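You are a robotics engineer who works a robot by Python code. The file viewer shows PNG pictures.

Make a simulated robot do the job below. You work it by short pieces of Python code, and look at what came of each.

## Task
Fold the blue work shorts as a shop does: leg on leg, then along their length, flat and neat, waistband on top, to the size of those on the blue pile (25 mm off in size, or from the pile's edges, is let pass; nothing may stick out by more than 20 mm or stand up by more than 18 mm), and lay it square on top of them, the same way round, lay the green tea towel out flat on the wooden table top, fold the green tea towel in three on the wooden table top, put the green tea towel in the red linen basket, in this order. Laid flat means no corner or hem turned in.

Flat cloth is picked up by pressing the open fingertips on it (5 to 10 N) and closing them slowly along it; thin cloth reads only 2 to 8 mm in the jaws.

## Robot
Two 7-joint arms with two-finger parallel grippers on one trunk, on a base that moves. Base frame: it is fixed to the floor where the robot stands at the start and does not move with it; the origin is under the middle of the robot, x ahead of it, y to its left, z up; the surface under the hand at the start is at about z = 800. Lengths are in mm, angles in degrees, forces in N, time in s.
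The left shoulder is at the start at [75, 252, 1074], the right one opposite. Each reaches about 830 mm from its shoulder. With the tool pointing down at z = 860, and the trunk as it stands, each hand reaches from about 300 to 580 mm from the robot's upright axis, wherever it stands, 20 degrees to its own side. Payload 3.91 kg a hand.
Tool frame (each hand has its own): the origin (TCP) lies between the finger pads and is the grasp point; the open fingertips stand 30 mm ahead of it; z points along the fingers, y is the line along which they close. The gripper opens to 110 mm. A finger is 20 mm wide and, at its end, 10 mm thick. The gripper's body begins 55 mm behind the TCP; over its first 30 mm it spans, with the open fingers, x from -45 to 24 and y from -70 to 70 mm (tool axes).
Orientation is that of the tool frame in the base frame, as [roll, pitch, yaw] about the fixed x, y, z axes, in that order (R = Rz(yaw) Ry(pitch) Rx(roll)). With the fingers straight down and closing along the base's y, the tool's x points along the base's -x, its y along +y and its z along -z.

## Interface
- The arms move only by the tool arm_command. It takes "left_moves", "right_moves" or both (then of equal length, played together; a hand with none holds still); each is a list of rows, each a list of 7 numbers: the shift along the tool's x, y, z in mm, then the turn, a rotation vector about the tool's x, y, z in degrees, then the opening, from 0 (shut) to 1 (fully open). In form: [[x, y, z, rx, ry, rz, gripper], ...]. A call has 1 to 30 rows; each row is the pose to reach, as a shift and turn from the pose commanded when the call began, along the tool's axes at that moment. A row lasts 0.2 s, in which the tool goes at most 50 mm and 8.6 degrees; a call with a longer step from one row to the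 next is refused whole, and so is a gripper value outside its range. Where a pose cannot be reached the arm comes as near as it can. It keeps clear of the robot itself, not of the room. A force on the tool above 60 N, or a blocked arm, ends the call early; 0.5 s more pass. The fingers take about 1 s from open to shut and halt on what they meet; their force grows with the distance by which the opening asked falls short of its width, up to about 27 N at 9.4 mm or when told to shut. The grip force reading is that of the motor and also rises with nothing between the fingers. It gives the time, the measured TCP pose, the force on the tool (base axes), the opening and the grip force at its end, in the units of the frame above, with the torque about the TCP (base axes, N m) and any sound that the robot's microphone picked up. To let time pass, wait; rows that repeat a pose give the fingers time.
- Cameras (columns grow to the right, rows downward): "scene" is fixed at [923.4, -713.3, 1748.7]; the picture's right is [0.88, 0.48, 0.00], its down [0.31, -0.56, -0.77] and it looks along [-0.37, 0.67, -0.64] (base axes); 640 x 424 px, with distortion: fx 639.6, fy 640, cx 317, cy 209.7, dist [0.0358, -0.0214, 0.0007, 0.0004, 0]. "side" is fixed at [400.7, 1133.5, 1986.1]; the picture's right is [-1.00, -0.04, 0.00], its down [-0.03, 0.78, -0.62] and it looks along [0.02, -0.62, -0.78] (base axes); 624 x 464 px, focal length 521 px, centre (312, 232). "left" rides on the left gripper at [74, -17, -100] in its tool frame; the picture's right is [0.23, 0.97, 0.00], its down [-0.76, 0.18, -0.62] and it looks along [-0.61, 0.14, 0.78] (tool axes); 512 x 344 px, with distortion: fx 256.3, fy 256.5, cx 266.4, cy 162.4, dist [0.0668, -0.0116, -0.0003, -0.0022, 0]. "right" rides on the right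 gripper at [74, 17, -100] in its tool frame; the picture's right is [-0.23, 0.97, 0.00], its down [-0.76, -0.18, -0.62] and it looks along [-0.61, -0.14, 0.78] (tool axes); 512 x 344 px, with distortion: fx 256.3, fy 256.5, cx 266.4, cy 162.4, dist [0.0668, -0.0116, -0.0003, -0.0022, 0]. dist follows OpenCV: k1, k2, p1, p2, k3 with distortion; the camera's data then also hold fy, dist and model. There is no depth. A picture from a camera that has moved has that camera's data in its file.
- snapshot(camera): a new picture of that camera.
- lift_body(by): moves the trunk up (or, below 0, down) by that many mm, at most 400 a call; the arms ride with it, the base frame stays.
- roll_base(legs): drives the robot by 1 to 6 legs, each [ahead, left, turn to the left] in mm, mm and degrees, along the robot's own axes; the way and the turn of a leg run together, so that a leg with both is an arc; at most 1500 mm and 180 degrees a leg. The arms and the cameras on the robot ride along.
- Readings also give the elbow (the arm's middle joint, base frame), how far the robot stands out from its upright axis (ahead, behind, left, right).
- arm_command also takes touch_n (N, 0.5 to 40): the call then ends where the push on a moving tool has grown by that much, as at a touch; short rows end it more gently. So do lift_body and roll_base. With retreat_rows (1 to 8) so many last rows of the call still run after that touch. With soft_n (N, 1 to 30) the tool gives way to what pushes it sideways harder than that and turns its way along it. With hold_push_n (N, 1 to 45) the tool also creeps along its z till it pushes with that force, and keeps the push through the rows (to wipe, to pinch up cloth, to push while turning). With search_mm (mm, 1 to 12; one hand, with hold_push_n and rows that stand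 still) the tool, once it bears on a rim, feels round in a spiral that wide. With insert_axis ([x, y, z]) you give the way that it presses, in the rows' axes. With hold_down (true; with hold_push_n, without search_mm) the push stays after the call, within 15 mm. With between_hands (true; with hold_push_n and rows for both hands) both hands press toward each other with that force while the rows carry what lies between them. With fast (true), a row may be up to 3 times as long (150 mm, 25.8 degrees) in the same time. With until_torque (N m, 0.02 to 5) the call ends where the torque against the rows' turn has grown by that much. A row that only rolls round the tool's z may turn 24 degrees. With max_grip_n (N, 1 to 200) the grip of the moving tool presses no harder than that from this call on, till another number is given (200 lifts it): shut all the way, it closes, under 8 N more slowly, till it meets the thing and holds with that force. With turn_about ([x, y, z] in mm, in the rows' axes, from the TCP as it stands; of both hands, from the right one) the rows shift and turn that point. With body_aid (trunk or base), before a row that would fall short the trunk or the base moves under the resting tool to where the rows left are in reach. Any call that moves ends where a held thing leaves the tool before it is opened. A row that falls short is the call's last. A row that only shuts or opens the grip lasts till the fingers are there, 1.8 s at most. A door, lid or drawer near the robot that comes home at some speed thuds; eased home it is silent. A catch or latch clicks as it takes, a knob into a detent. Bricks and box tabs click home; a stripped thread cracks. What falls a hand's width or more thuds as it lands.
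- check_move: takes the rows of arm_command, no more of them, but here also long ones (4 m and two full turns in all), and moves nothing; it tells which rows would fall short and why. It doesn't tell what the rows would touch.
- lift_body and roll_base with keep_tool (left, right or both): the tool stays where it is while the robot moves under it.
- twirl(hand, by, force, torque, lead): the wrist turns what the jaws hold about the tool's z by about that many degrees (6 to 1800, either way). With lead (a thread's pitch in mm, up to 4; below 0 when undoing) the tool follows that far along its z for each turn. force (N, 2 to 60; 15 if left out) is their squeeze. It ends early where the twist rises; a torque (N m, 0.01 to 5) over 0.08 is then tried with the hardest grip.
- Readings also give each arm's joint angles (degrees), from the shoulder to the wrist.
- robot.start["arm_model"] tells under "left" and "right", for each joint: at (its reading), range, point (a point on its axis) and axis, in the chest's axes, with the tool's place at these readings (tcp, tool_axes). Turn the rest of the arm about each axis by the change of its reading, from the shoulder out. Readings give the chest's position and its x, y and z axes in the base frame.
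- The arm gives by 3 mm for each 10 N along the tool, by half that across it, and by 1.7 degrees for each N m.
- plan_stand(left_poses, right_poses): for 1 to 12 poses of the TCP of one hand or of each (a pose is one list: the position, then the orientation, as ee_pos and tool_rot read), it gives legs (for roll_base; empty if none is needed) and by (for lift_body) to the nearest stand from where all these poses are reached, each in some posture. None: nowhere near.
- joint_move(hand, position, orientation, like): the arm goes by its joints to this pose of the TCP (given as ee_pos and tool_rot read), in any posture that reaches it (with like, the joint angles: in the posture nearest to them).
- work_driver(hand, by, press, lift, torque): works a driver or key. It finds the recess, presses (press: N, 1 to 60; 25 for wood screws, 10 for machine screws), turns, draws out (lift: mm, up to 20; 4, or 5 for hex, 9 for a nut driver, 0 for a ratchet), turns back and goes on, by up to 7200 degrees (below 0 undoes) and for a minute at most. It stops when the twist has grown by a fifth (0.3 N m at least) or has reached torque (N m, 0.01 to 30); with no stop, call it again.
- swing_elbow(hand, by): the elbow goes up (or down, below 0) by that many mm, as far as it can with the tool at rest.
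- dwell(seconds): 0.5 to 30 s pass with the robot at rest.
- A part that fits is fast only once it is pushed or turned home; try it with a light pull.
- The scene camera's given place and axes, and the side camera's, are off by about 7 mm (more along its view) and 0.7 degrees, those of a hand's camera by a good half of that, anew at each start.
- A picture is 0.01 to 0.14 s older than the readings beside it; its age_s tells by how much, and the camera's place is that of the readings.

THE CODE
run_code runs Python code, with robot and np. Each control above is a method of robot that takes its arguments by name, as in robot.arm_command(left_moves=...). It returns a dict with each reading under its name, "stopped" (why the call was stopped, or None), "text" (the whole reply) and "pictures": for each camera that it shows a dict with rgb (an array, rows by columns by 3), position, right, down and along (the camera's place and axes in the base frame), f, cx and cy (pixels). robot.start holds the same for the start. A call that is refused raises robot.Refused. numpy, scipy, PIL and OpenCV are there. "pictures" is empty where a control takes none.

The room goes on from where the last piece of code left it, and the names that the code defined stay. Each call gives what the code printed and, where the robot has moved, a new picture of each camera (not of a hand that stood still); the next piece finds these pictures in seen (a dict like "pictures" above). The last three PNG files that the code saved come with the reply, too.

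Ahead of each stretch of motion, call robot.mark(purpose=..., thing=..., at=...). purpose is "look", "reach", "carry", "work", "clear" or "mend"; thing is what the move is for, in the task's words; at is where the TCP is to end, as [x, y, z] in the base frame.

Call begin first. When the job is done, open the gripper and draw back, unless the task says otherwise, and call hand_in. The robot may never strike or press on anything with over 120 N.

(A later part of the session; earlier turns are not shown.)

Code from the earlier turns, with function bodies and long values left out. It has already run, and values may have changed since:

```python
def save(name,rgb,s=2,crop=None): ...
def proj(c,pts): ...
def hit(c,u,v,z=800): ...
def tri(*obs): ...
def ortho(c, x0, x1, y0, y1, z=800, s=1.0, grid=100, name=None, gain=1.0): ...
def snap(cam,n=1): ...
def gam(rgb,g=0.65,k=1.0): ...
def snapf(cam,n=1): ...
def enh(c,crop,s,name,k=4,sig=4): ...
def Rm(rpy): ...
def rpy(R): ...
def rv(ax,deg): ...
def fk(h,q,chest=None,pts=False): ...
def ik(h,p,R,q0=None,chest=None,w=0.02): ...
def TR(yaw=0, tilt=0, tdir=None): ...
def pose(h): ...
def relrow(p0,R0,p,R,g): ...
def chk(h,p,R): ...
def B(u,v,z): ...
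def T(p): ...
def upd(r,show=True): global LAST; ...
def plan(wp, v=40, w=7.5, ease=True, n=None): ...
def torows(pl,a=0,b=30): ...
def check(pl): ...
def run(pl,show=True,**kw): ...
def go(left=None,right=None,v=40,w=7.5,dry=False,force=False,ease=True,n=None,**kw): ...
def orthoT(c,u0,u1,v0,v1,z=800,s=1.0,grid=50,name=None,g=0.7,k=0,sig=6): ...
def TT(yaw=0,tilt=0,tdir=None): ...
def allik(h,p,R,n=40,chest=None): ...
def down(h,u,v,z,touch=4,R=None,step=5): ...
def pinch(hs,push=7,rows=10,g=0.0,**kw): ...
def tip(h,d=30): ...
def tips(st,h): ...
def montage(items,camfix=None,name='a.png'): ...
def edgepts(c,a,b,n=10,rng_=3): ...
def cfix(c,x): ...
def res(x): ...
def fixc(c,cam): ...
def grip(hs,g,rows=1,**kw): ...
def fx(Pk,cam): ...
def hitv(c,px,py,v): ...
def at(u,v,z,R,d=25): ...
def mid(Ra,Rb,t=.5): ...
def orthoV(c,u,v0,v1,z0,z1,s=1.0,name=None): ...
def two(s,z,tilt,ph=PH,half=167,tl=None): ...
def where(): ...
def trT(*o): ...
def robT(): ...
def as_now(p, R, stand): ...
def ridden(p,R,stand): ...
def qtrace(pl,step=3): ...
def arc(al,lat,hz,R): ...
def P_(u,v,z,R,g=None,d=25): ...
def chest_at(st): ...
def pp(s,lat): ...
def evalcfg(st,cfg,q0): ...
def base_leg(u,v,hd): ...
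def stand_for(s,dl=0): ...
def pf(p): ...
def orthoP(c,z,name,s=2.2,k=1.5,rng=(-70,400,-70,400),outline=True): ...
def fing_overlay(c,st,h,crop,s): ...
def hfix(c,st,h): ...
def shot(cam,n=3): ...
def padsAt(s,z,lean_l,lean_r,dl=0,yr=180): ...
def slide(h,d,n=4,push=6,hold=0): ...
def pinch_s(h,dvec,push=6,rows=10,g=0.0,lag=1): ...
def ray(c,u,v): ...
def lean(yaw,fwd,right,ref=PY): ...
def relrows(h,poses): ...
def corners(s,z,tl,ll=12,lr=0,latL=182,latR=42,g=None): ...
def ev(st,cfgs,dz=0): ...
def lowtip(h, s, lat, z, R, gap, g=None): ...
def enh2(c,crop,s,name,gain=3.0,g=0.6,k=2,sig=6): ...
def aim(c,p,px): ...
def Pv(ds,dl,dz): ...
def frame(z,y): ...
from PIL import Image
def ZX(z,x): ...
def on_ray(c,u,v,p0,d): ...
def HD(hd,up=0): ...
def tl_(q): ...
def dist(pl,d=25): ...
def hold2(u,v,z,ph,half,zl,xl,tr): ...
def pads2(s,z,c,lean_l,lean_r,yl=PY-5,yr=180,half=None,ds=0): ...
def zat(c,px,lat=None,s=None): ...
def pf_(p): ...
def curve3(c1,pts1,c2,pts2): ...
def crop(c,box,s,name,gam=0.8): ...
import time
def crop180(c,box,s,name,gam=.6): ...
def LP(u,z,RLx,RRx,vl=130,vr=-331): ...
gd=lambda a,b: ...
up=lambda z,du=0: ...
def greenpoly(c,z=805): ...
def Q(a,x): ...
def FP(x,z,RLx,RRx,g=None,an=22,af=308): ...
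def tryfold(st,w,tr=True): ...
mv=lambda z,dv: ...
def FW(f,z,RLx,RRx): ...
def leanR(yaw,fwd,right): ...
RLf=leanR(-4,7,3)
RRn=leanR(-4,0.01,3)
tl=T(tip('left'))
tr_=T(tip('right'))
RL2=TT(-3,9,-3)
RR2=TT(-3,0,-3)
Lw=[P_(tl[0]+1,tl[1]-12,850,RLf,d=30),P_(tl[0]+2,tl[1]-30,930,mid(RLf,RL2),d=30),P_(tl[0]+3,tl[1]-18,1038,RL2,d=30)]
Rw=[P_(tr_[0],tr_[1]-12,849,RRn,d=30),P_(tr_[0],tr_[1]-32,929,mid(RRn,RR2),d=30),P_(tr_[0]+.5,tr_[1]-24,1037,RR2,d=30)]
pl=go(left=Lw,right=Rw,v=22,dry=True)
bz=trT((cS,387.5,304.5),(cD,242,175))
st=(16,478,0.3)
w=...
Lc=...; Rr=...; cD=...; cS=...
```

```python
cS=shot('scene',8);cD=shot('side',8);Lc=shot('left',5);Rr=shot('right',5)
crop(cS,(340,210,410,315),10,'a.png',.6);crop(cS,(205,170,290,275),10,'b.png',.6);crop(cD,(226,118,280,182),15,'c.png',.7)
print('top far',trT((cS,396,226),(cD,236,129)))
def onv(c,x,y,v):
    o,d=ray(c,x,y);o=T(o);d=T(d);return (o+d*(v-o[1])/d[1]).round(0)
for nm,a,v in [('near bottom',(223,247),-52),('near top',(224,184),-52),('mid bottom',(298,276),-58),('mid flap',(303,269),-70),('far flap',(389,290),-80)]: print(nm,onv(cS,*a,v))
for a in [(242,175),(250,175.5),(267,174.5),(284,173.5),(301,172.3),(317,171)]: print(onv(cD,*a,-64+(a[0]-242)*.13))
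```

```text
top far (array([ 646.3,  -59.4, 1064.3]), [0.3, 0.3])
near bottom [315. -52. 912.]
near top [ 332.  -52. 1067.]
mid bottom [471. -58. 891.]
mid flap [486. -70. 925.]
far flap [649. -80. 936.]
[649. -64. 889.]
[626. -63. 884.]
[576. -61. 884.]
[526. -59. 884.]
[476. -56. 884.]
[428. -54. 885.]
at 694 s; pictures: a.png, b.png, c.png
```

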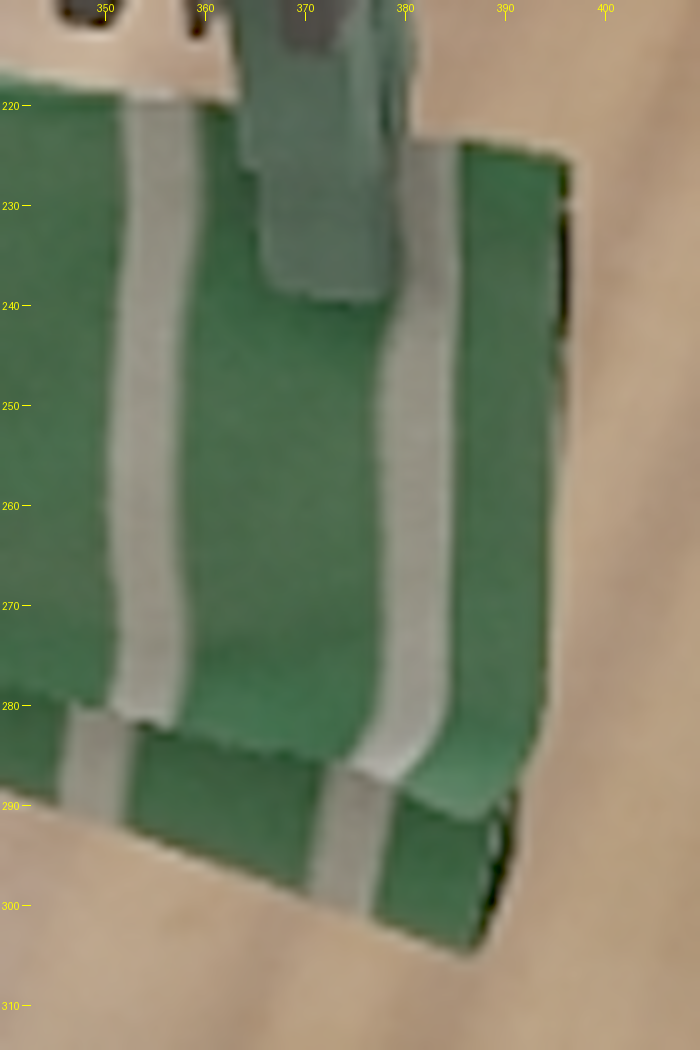

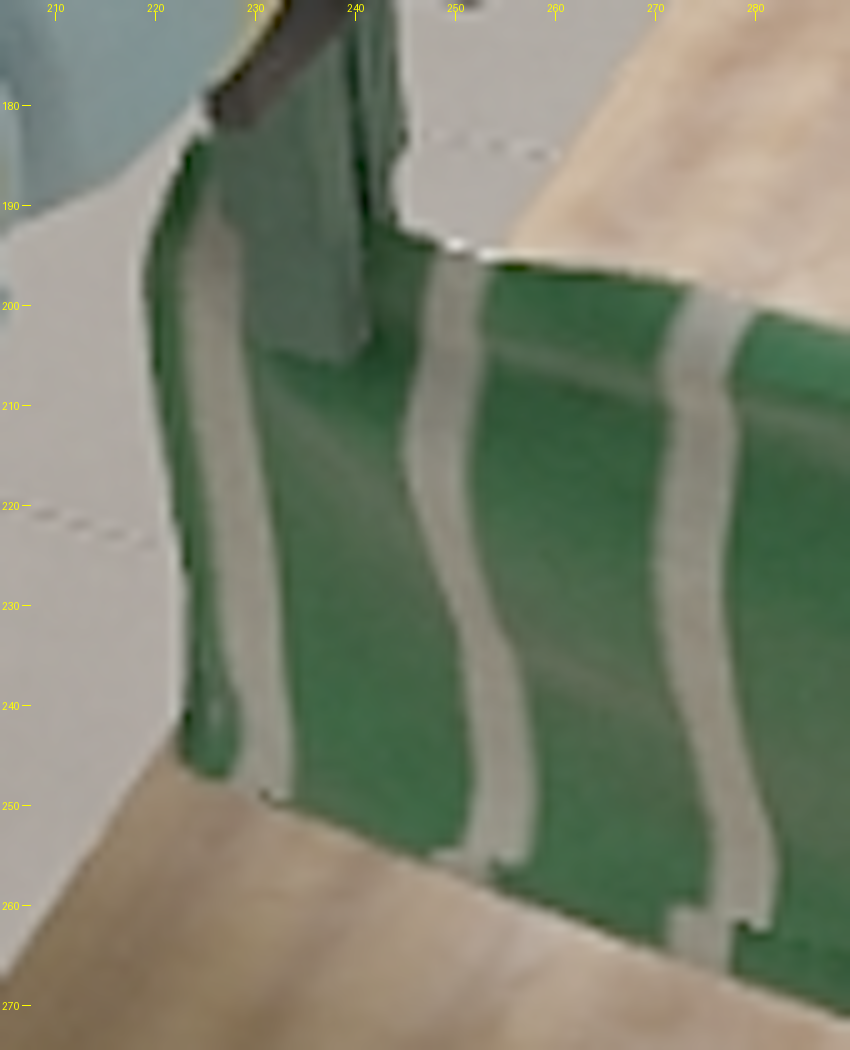

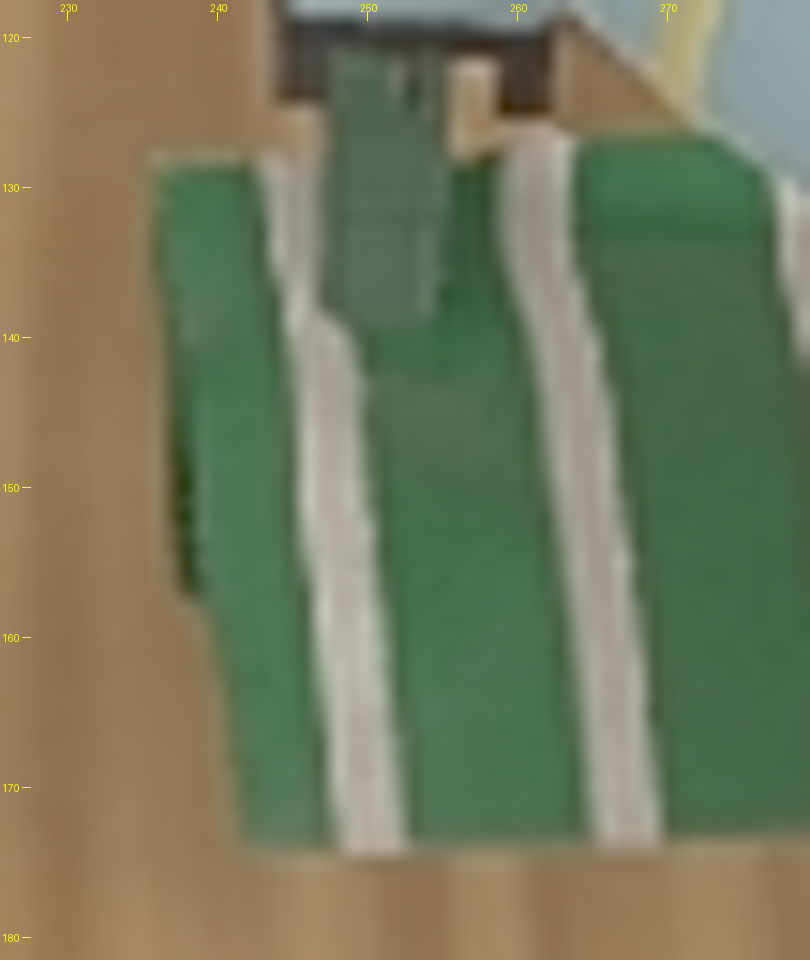

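```python
robot.mark(purpose='carry',thing='green tea towel',at=at(370,550,820,TT(0),30).tolist())
pl_,Rl_=pose('left');pr_,Rr_=pose('right')
go(left=[(pl_+[0,0,18],Rl_,None)],right=[(pr_+[0,0,18],Rr_,None)],v=20)
st=(16,464,0.3)
upd(robot.roll_base(legs=[base_leg(*st)]));where();time.sleep(1.5)
print(T(tip('left')),T(tip('right')))
Lc=shot('left',2);Rr=shot('right',2);cS=shot('scene',2);cD=shot('side',2)
crop(cS,(260,0,500,230),4.6,'a.png',.7);crop(cD,(200,200,460,440),4.2,'b.png',.7)
```

```text
t=694.7 stop=None
  l uvz=[ 604.6  -68.5 1082. ] rot=[-179.9, 9.1, -173.5] F=[0.0, 0.0, -0.4] gap=3.4 gf=7.7 q=[135, -10, -73, 43, 81, -104, 52]
  r uvz=[ 353.2  -53.2 1082.6] rot=[-179.6, -0.4, -173.4] F=[0.7, -0.2, 0.4] gap=4.0 gf=27.4 q=[142, 22, -75, 114, 118, -102, 98]
   left joints allow a turn about the tool's z of: [220.0, -120.0] | right joints allow a turn about the tool's z of: [80.0, -270.0]
t=699.1 stop=None
  l uvz=[ 621.5  415.  1081.9] rot=[-179.8, 9.2, -170.0] F=[0.2, 0.6, -0.4] gap=3.4 gf=7.7 q=[135, -10, -73, 43, 81, -104, 52]
  r uvz=[ 369.4  415.  1082.5] rot=[-179.5, -0.4, -170.0] F=[0.6, 0.4, 0.3] gap=4.0 gf=27.5 q=[142, 21, -75, 114, 118, -102, 98]
robot uv [ 14. 458.] hd 0.5 chest [  71.  462. 1089.] elbows [ 398.  631. 1165.] [ 389.  117. 1197.] [-342.0, 172.0]
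[ 626.30800486  414.93565183 1052.28609247] [ 369.19494899  414.72958047 1052.50187336]
at 701 s; pictures: scene, right, left, side, a.png, b.png
```

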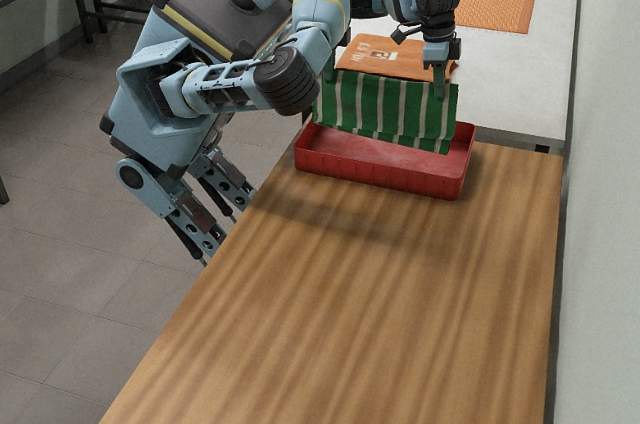

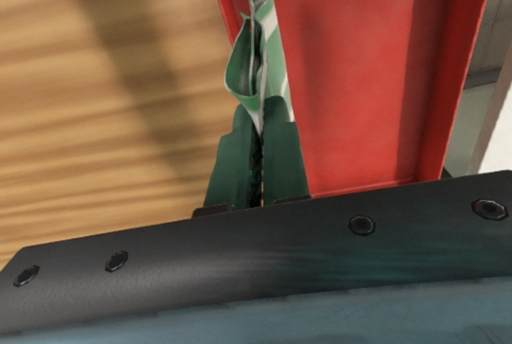

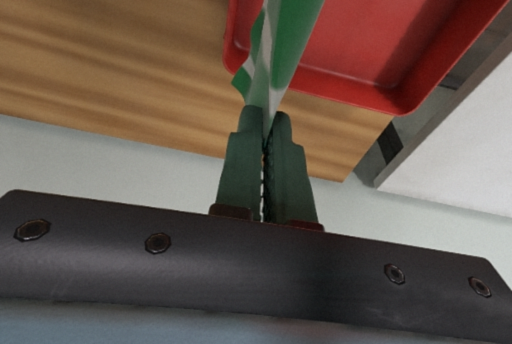

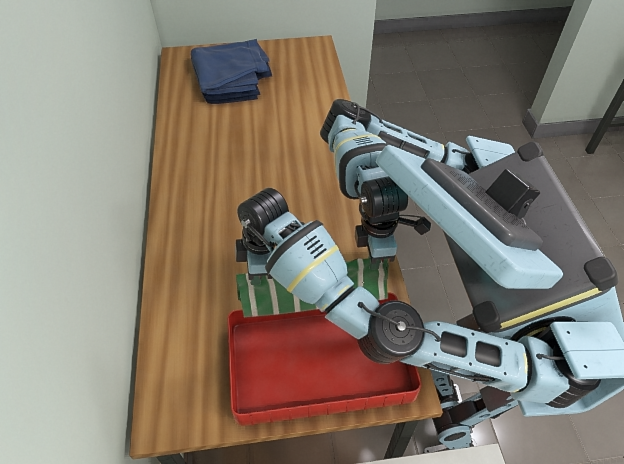

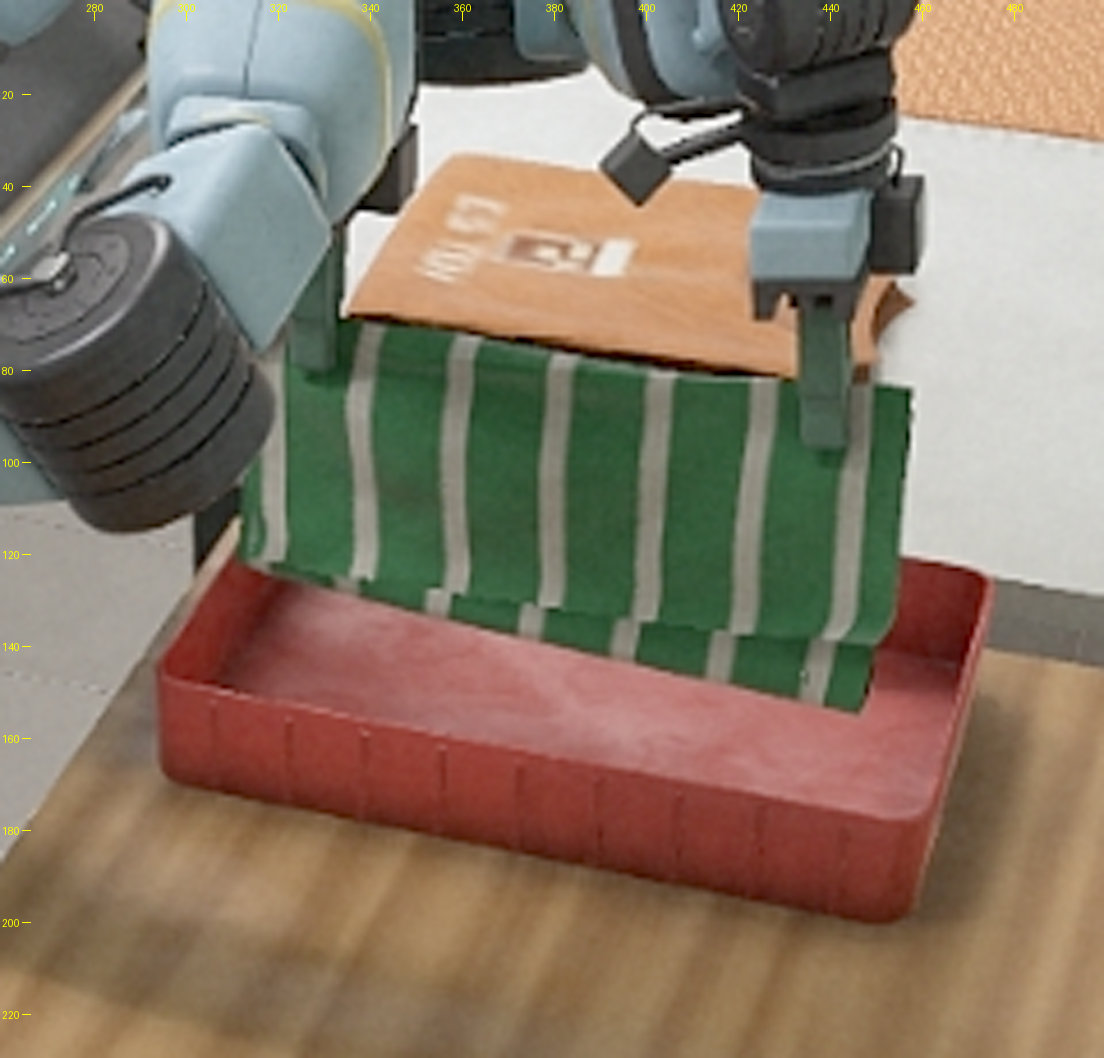

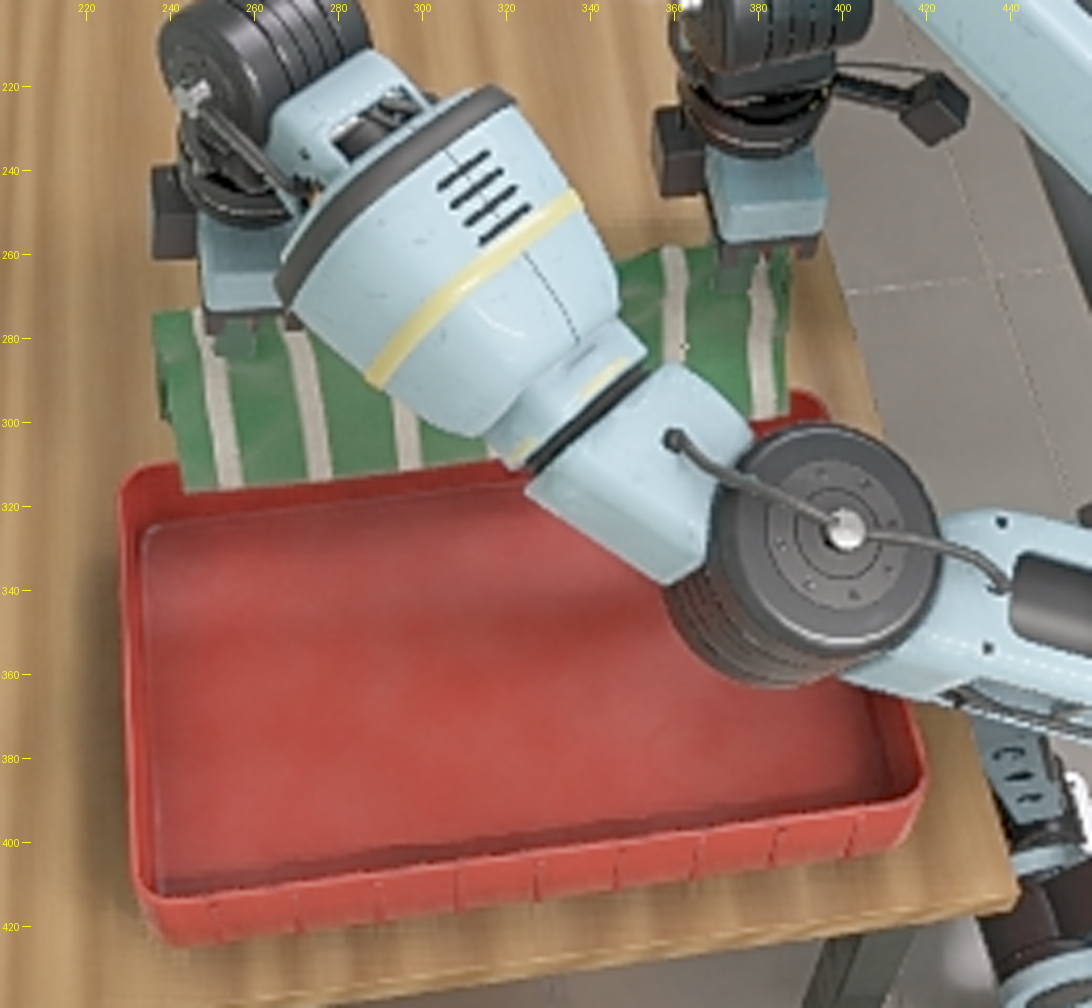

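```python
print('far bottom',trT((cS,446.5,154),(cD,243.5,316.5)),'far top',trT((cS,457.5,84),(cD,235.5,274)),'near bottom',trT((cS,311.5,121),(cD,387,298)))
Lc=shot('left',3);Rr=shot('right',3)
I1=orthoT(Lc,480,760,340,680,z=874,s=2.4,grid=20);I2=orthoT(Rr,280,560,340,680,z=874,s=2.4,grid=20)
W=Image.new('RGB',(I1.width*2,I1.height));W.paste(I1,(0,0));W.paste(I2,(I1.width,0));W.save('c.png')
```

```text
far bottom (array([665.4, 419. , 906.5]), [2.0, 2.0]) far top (array([ 664.3,  422.5, 1085.4]), [1.3, 1.3]) near bottom (array([328.9, 424.9, 924.7]), [1.8, 1.8])
at 701 s; pictures: c.png
```

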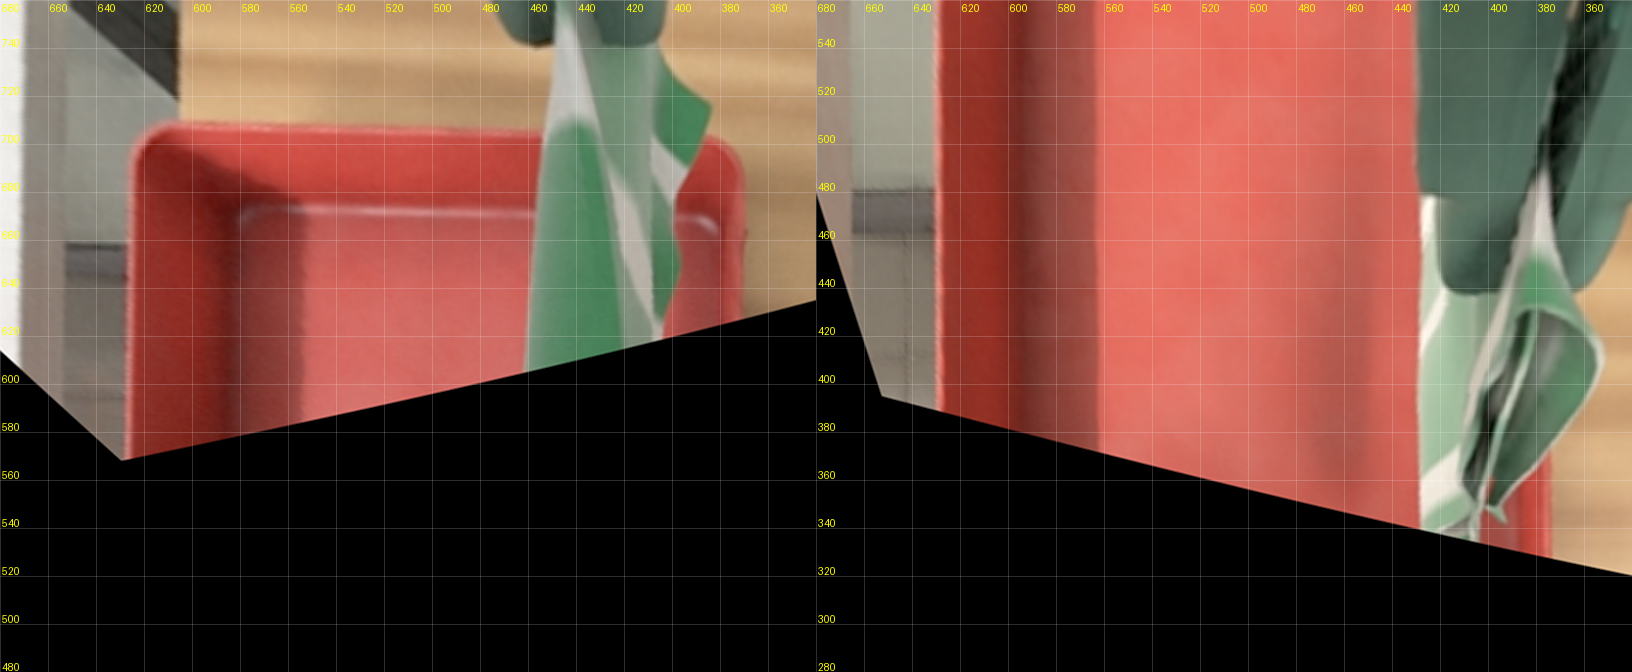

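```python
RL3=TT(0.3,7,0);RR3=TT(0.3)
def BP(v,z,g=None,RLx=RL3,RRx=RR3): return P_(626.5,v-2,z,RLx,g,d=30),P_(369.5,v+1,z+1,RRx,g,d=30)
w=[BP(413,982),BP(421,950),BP(490,878),BP(548,823)]
pl=go(left=[x[0] for x in w],right=[x[1] for x in w],v=20,dry=True);qtrace(pl,100);print(dist(pl,25))
robot.mark(purpose='carry',thing='green tea towel',at=w[-1][1][0].tolist())
go(left=[x[0] for x in w],right=[x[1] for x in w],v=20)
Lc=shot('left',2);Rr=shot('right',2);cS=shot('scene',2);cD=shot('side',2)
crop(cS,(280,60,490,210),5,'a.png',.7);crop(cD,(215,270,435,430),5,'b.png',.7)
print(T(tip('left')),T(tip('right')))
```

```text
rows 16 CHECK: every row is in reach
l 0 [ 135.  -10.  -73.   43.   81. -104.   52.] 0.0 0.0 elb [ 399.  632. 1161.]
l 15 [111.  17. -81.  76.  73. -90.  57.] 0.0 0.0 elb [ 407.  787. 1027.]
r 0 [ 141.   22.  -75.  115.  117. -102.   99.] 0.0 0.0 elb [ 390.  117. 1194.]
r 15 [121.  -1. -96. 104.  88. -84. 105.] 0.0 0.0 elb [ 423.  247. 1074.]
[256, 257, 257, 257, 256, 256, 256, 256, 256, 256, 256, 256, 256, 256, 256, 256]
t=704.6 stop=None
  l uvz=[622.5 544.7 852.8] rot=[-180.0, 7.0, -170.1] F=[0.3, -0.3, -0.3] gap=3.4 gf=8.0 q=[111, 17, -80, 76, 73, -90, 57]
  r uvz=[369.5 548.2 853.9] rot=[179.8, 0.0, -170.1] F=[0.6, 0.0, 0.7] gap=4.0 gf=27.1 q=[121, 0, -95, 104, 88, -85, 105]
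   left joints allow a turn about the tool's z of: [230.0, -120.0] | right joints allow a turn about the tool's z of: [70.0, -270.0]
[626.132612   544.71949031 823.02361545] [369.54410783 548.27736707 823.90018277]
at 705 s; pictures: scene, right, left, side, a.png, b.png
```

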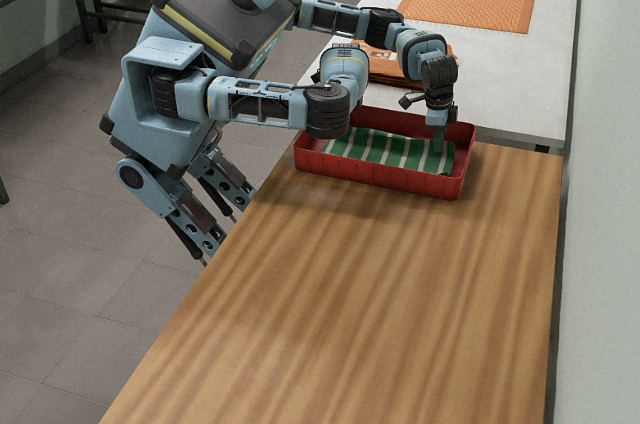

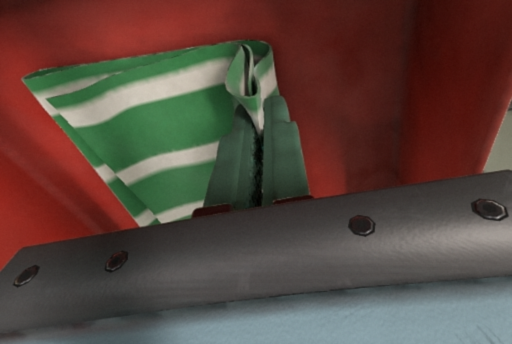

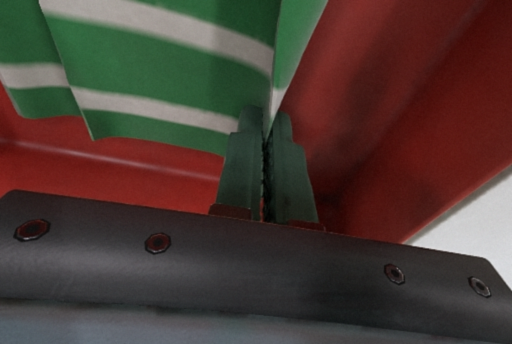

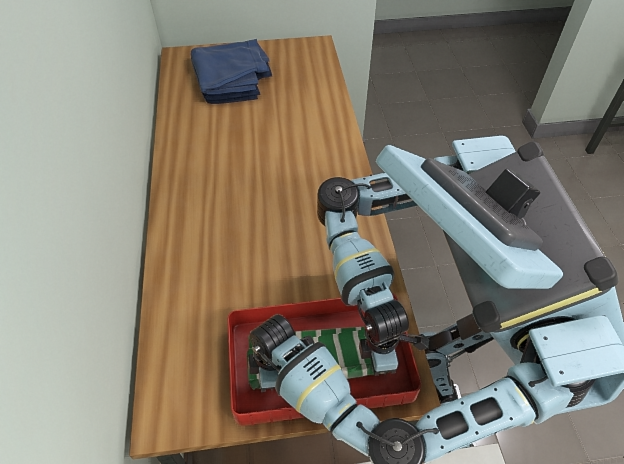

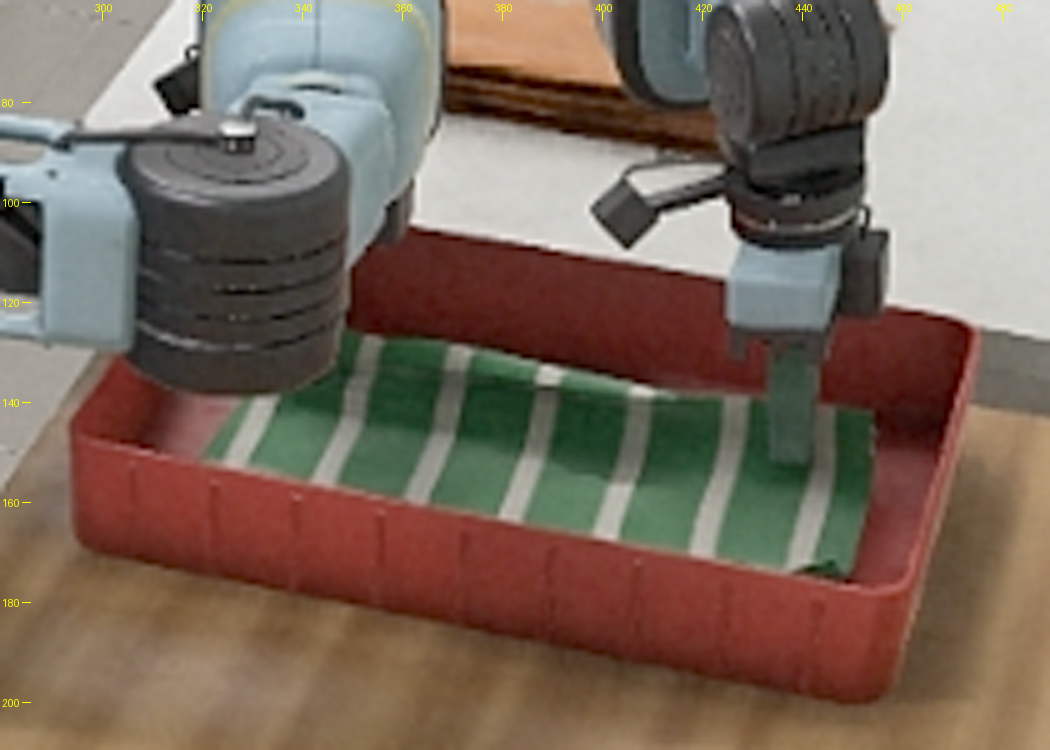

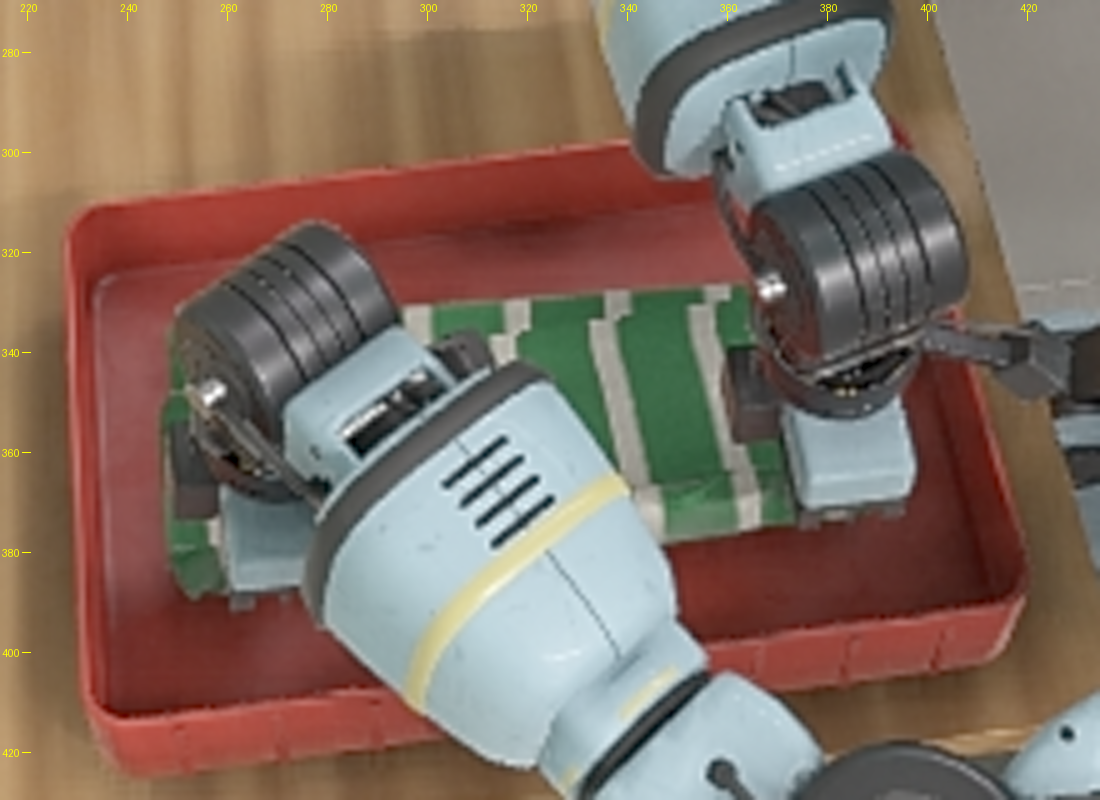

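```python
tl=T(tip('left'));tr_=T(tip('right'))
seq=[(0,3,.12),(0,9,.27),(0,16,.3),(1,22,.3),(5,26,.3),(18,27,.3),(42,26,.3),(70,22,.33),(92,16,.37),(102,12,.4)]
plx={'left':[P_(tl[0],tl[1]+d,tl[2]+z,RL3,g,d=30) for z,d,g in seq],'right':[P_(tr_[0],tr_[1]+d,tr_[2]+z,RR3,g,d=30) for z,d,g in seq]}
t=check(plx);print(t)
if 'short' not in t:
    robot.mark(purpose='clear',thing='green tea towel',at=plx['right'][-1][0].tolist())
    run(plx);time.sleep(1)
    Lc=shot('left',3);Rr=shot('right',3);cS=shot('scene',4);cD=shot('side',4)
    crop(cS,(280,60,490,210),5,'a.png',.7);crop(cD,(215,270,435,430),5,'b.png',.7)
    I1=orthoT(Lc,480,720,360,650,z=820,s=2.8,grid=20);I2=orthoT(Rr,290,530,360,650,z=820,s=2.8,grid=20)
    W=Image.new('RGB',(I1.width*2,I1.height));W.paste(I1,(0,0));W.paste(I2,(I1.width,0));W.save('c.png')
```

```text
every row is in reach
t=708.1 stop=None
  l uvz=[622.4 556.6 954.7] rot=[179.9, 7.2, -170.0] F=[-0.1, 0.0, -0.4] gap=44.0 gf=0.0 q=[120, 18, -76, 76, 79, -99, 56]
  r uvz=[369.4 560.8 955.7] rot=[180.0, 0.1, -170.0] F=[0.6, 0.2, 0.5] gap=43.7 gf=0.1 q=[129, -3, -85, 101, 98, -93, 104]
   left joints allow a turn about the tool's z of: [220.0, -120.0] | right joints allow a turn about the tool's z of: [70.0, -270.0]
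at 708 s; pictures: scene, right, left, side, a.png, b.png, c.png
```

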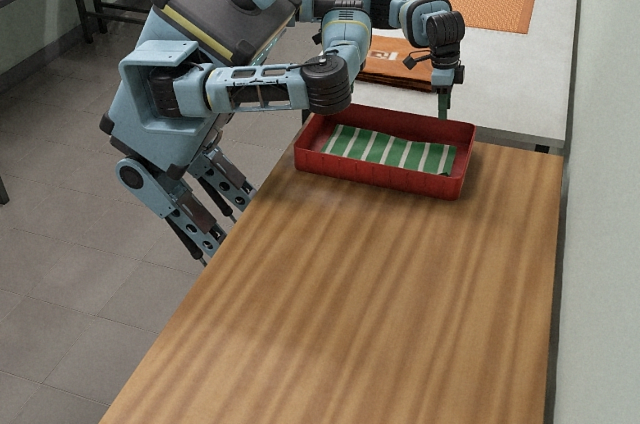

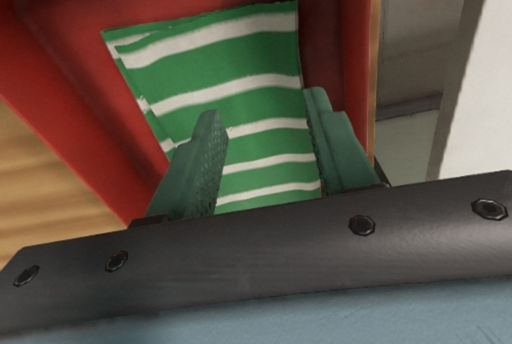

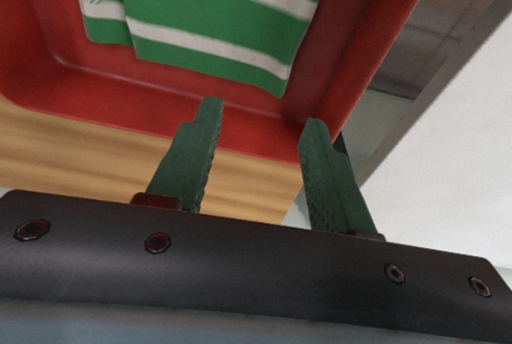

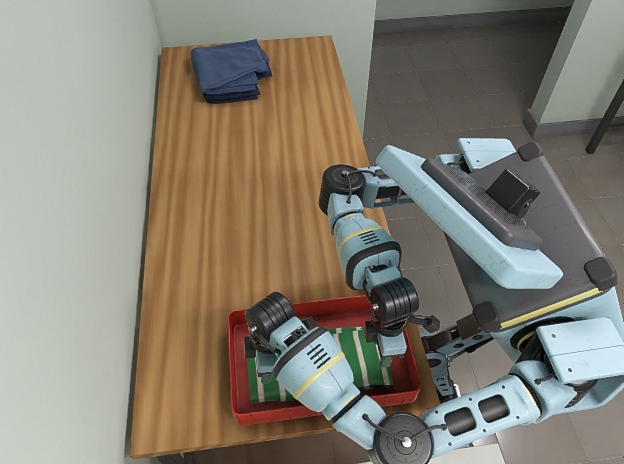

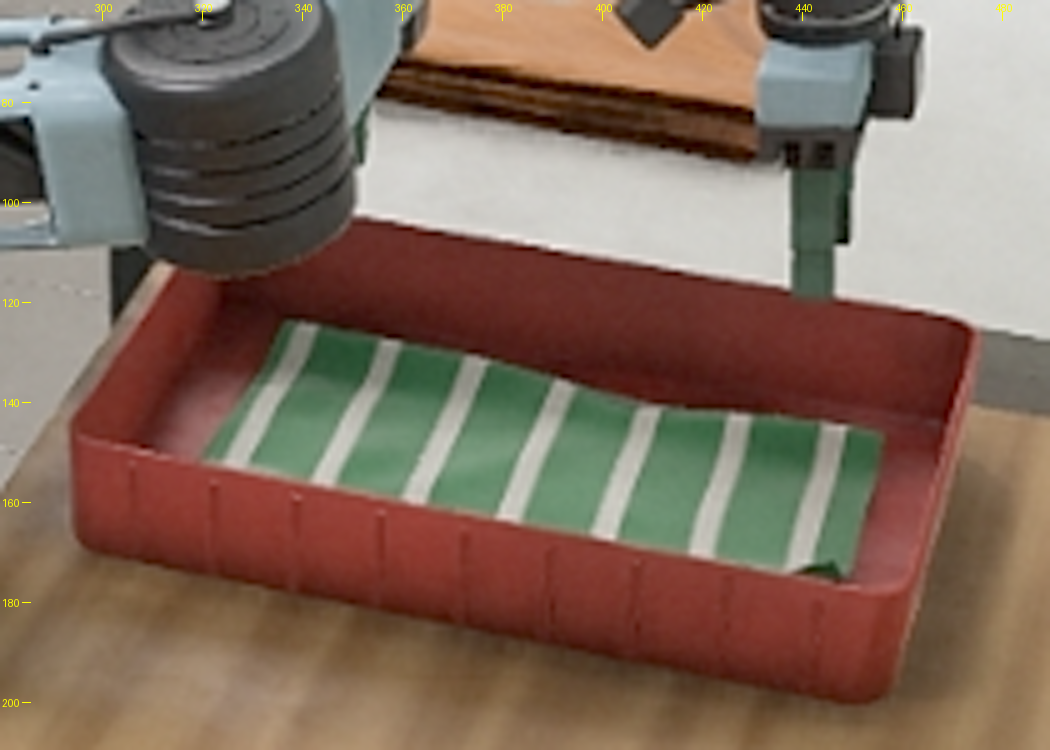

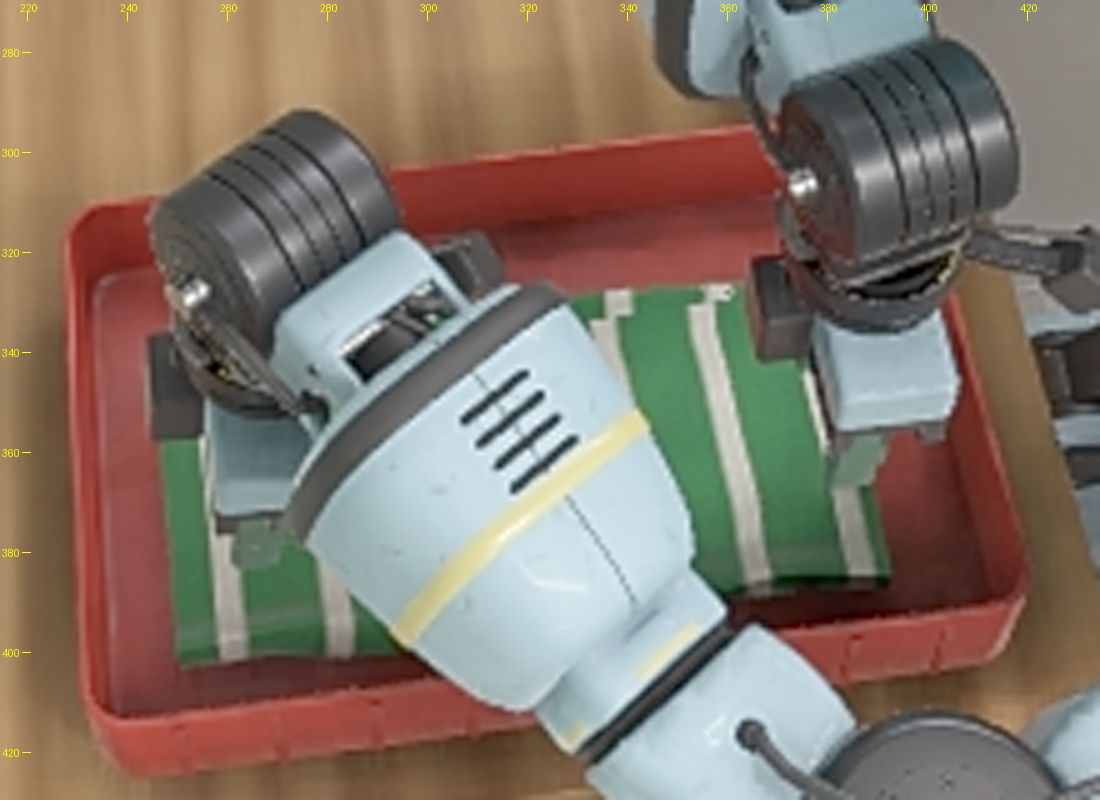

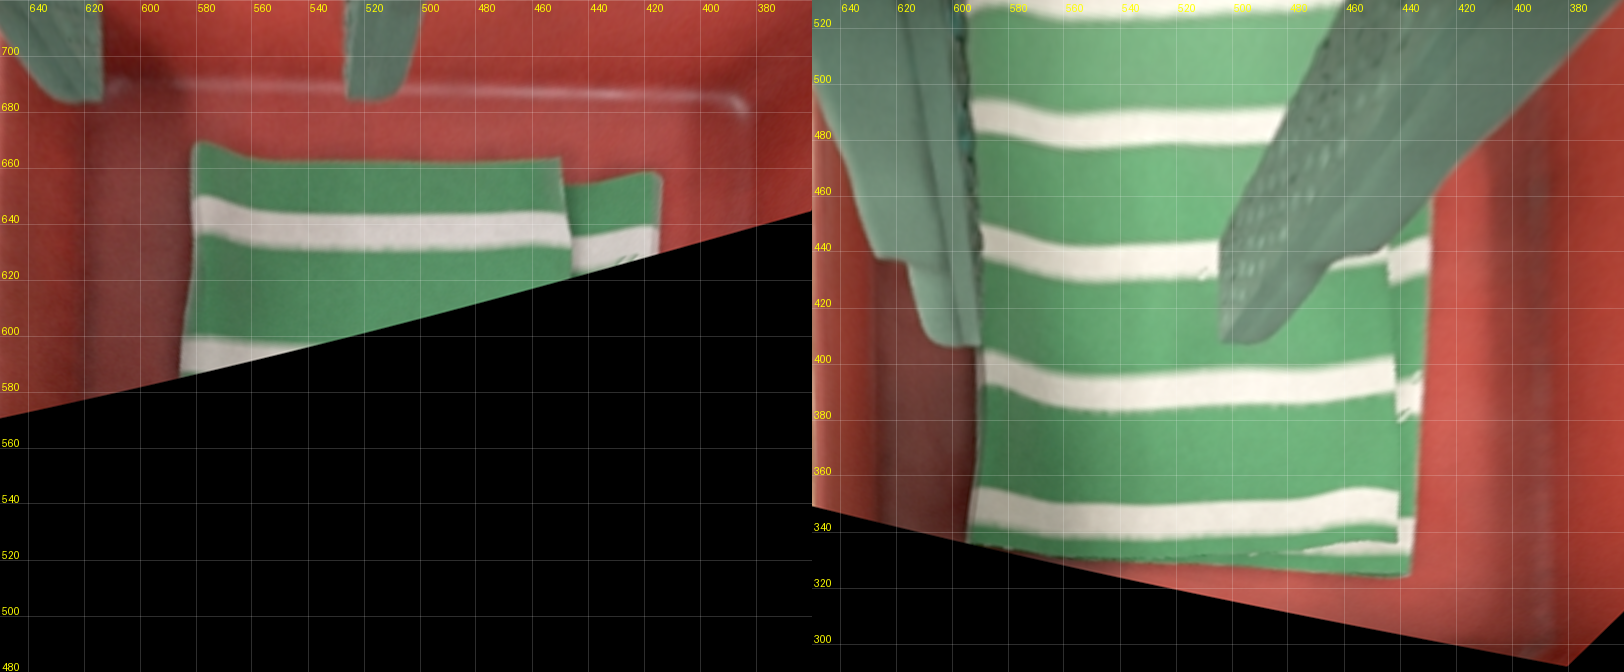

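```python
Rp=TT(0.3,3,0)
robot.mark(purpose='mend',thing='green tea towel',at=at(646,464,812,Rp,30).tolist())
go(left=[P_(640,520,875,mid(RL3,Rp),d=30),P_(646,500,833,Rp,d=30)],v=24)
go(left=[P_(646,480,806,Rp,d=30)],ease=False,n=7,touch_n=2.5)
print(T(tip('left')))
Lc=shot('left',3);crop(Lc,(90,0,420,190),3.4,'a.png',.6)
```

```text
t=710.5 stop=None
  l uvz=[645.  500.4 863.3] rot=[-180.0, 3.0, -170.0] F=[0.7, -0.4, 0.2] gap=44.0 gf=0.1 q=[113, 6, -80, 58, 76, -92, 51]
  r uvz=[369.7 560.9 955.7] rot=[180.0, 0.1, -170.0] F=[0.1, 0.0, 0.2] gap=43.7 gf=0.1 q=[129, -3, -85, 101, 98, -93, 104]
   left joints allow a turn about the tool's z of: [220.0, -120.0]
t=712.7 stop=stopped in row 7 (left hand): the force on the tool changed by as much as was asked; the commanded pose now lies on the row's line, as far along as the tool got
  l uvz=[643.6 480.8 838.7] rot=[-179.9, 3.1, -170.1] F=[0.4, -0.4, 1.7] gap=44.0 gf=0.0 q=[111, 2, -80, 54, 74, -90, 51]
  r uvz=[369.6 560.8 955.8] rot=[180.0, 0.1, -170.0] F=[0.3, 0.2, 0.5] gap=43.7 gf=0.0 q=[129, -3, -85, 101, 98, -93, 104]
   left joints allow a turn about the tool's z of: [220.0, -120.0] | stopped in row 7 (left hand): the force on the tool changed by as much as was asked; the commanded pose now lies on the row's line, as far along as the tool got
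[645.23904926 480.78498131 808.74394552]
at 713 s; pictures: scene, left, side, a.png
```

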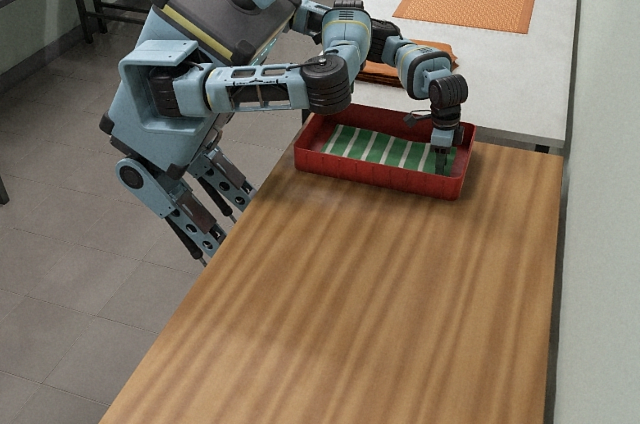

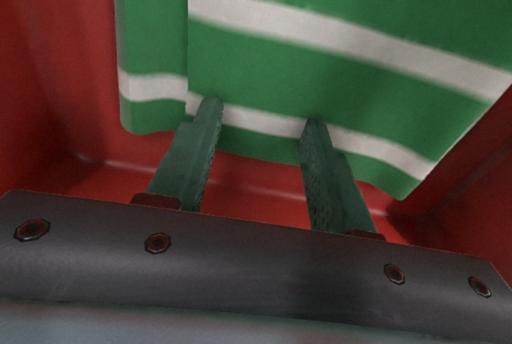

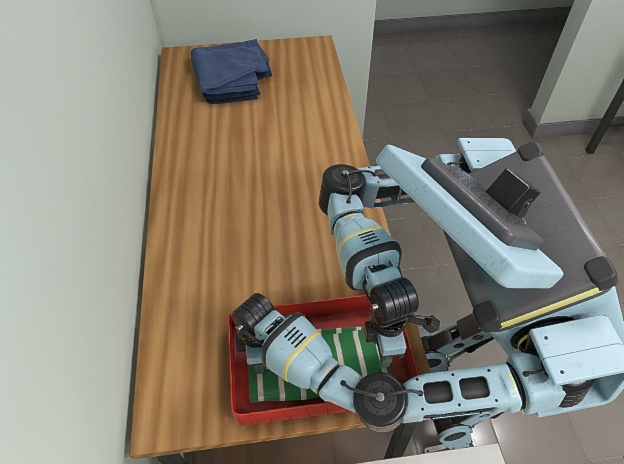

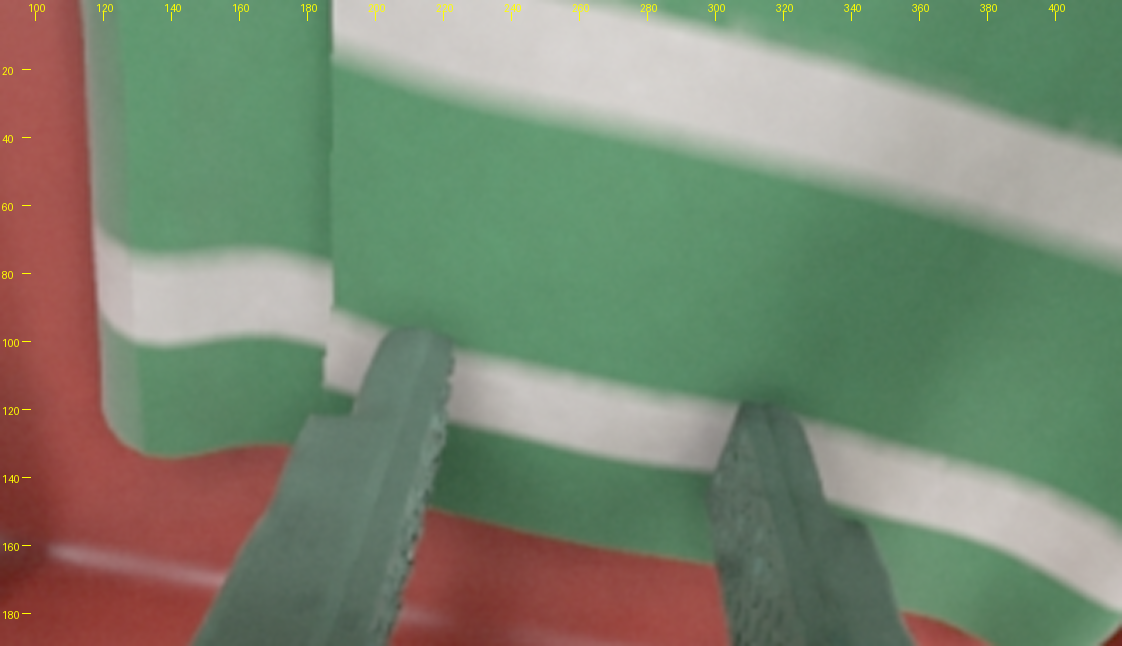

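```python
slide('left',B(-4,-22,0),n=7,push=2.5,hold=1)
print(T(tip('left')))
Lc=shot('left',3);crop(Lc,(90,0,460,200),3.1,'a.png',.6)
cD=shot('side',3);crop(cD,(215,270,435,430),5,'b.png',.7)
```

```text
t=714.6 stop=None
  l uvz=[639.8 459.7 838.9] rot=[-179.8, 2.7, -170.0] F=[0.2, 0.6, 2.4] gap=44.0 gf=0.0 q=[111, -1, -80, 51, 74, -90, 51]
  r uvz=[369.5 561.  955.8] rot=[180.0, 0.1, -170.0] F=[0.1, 0.1, 0.4] gap=43.7 gf=0.0 q=[129, -3, -85, 101, 98, -93, 104]
   left joints allow a turn about the tool's z of: [220.0, -120.0]
[641.21056595 459.57543231 808.93348632]
at 715 s; pictures: scene, left, side, a.png, b.png
```

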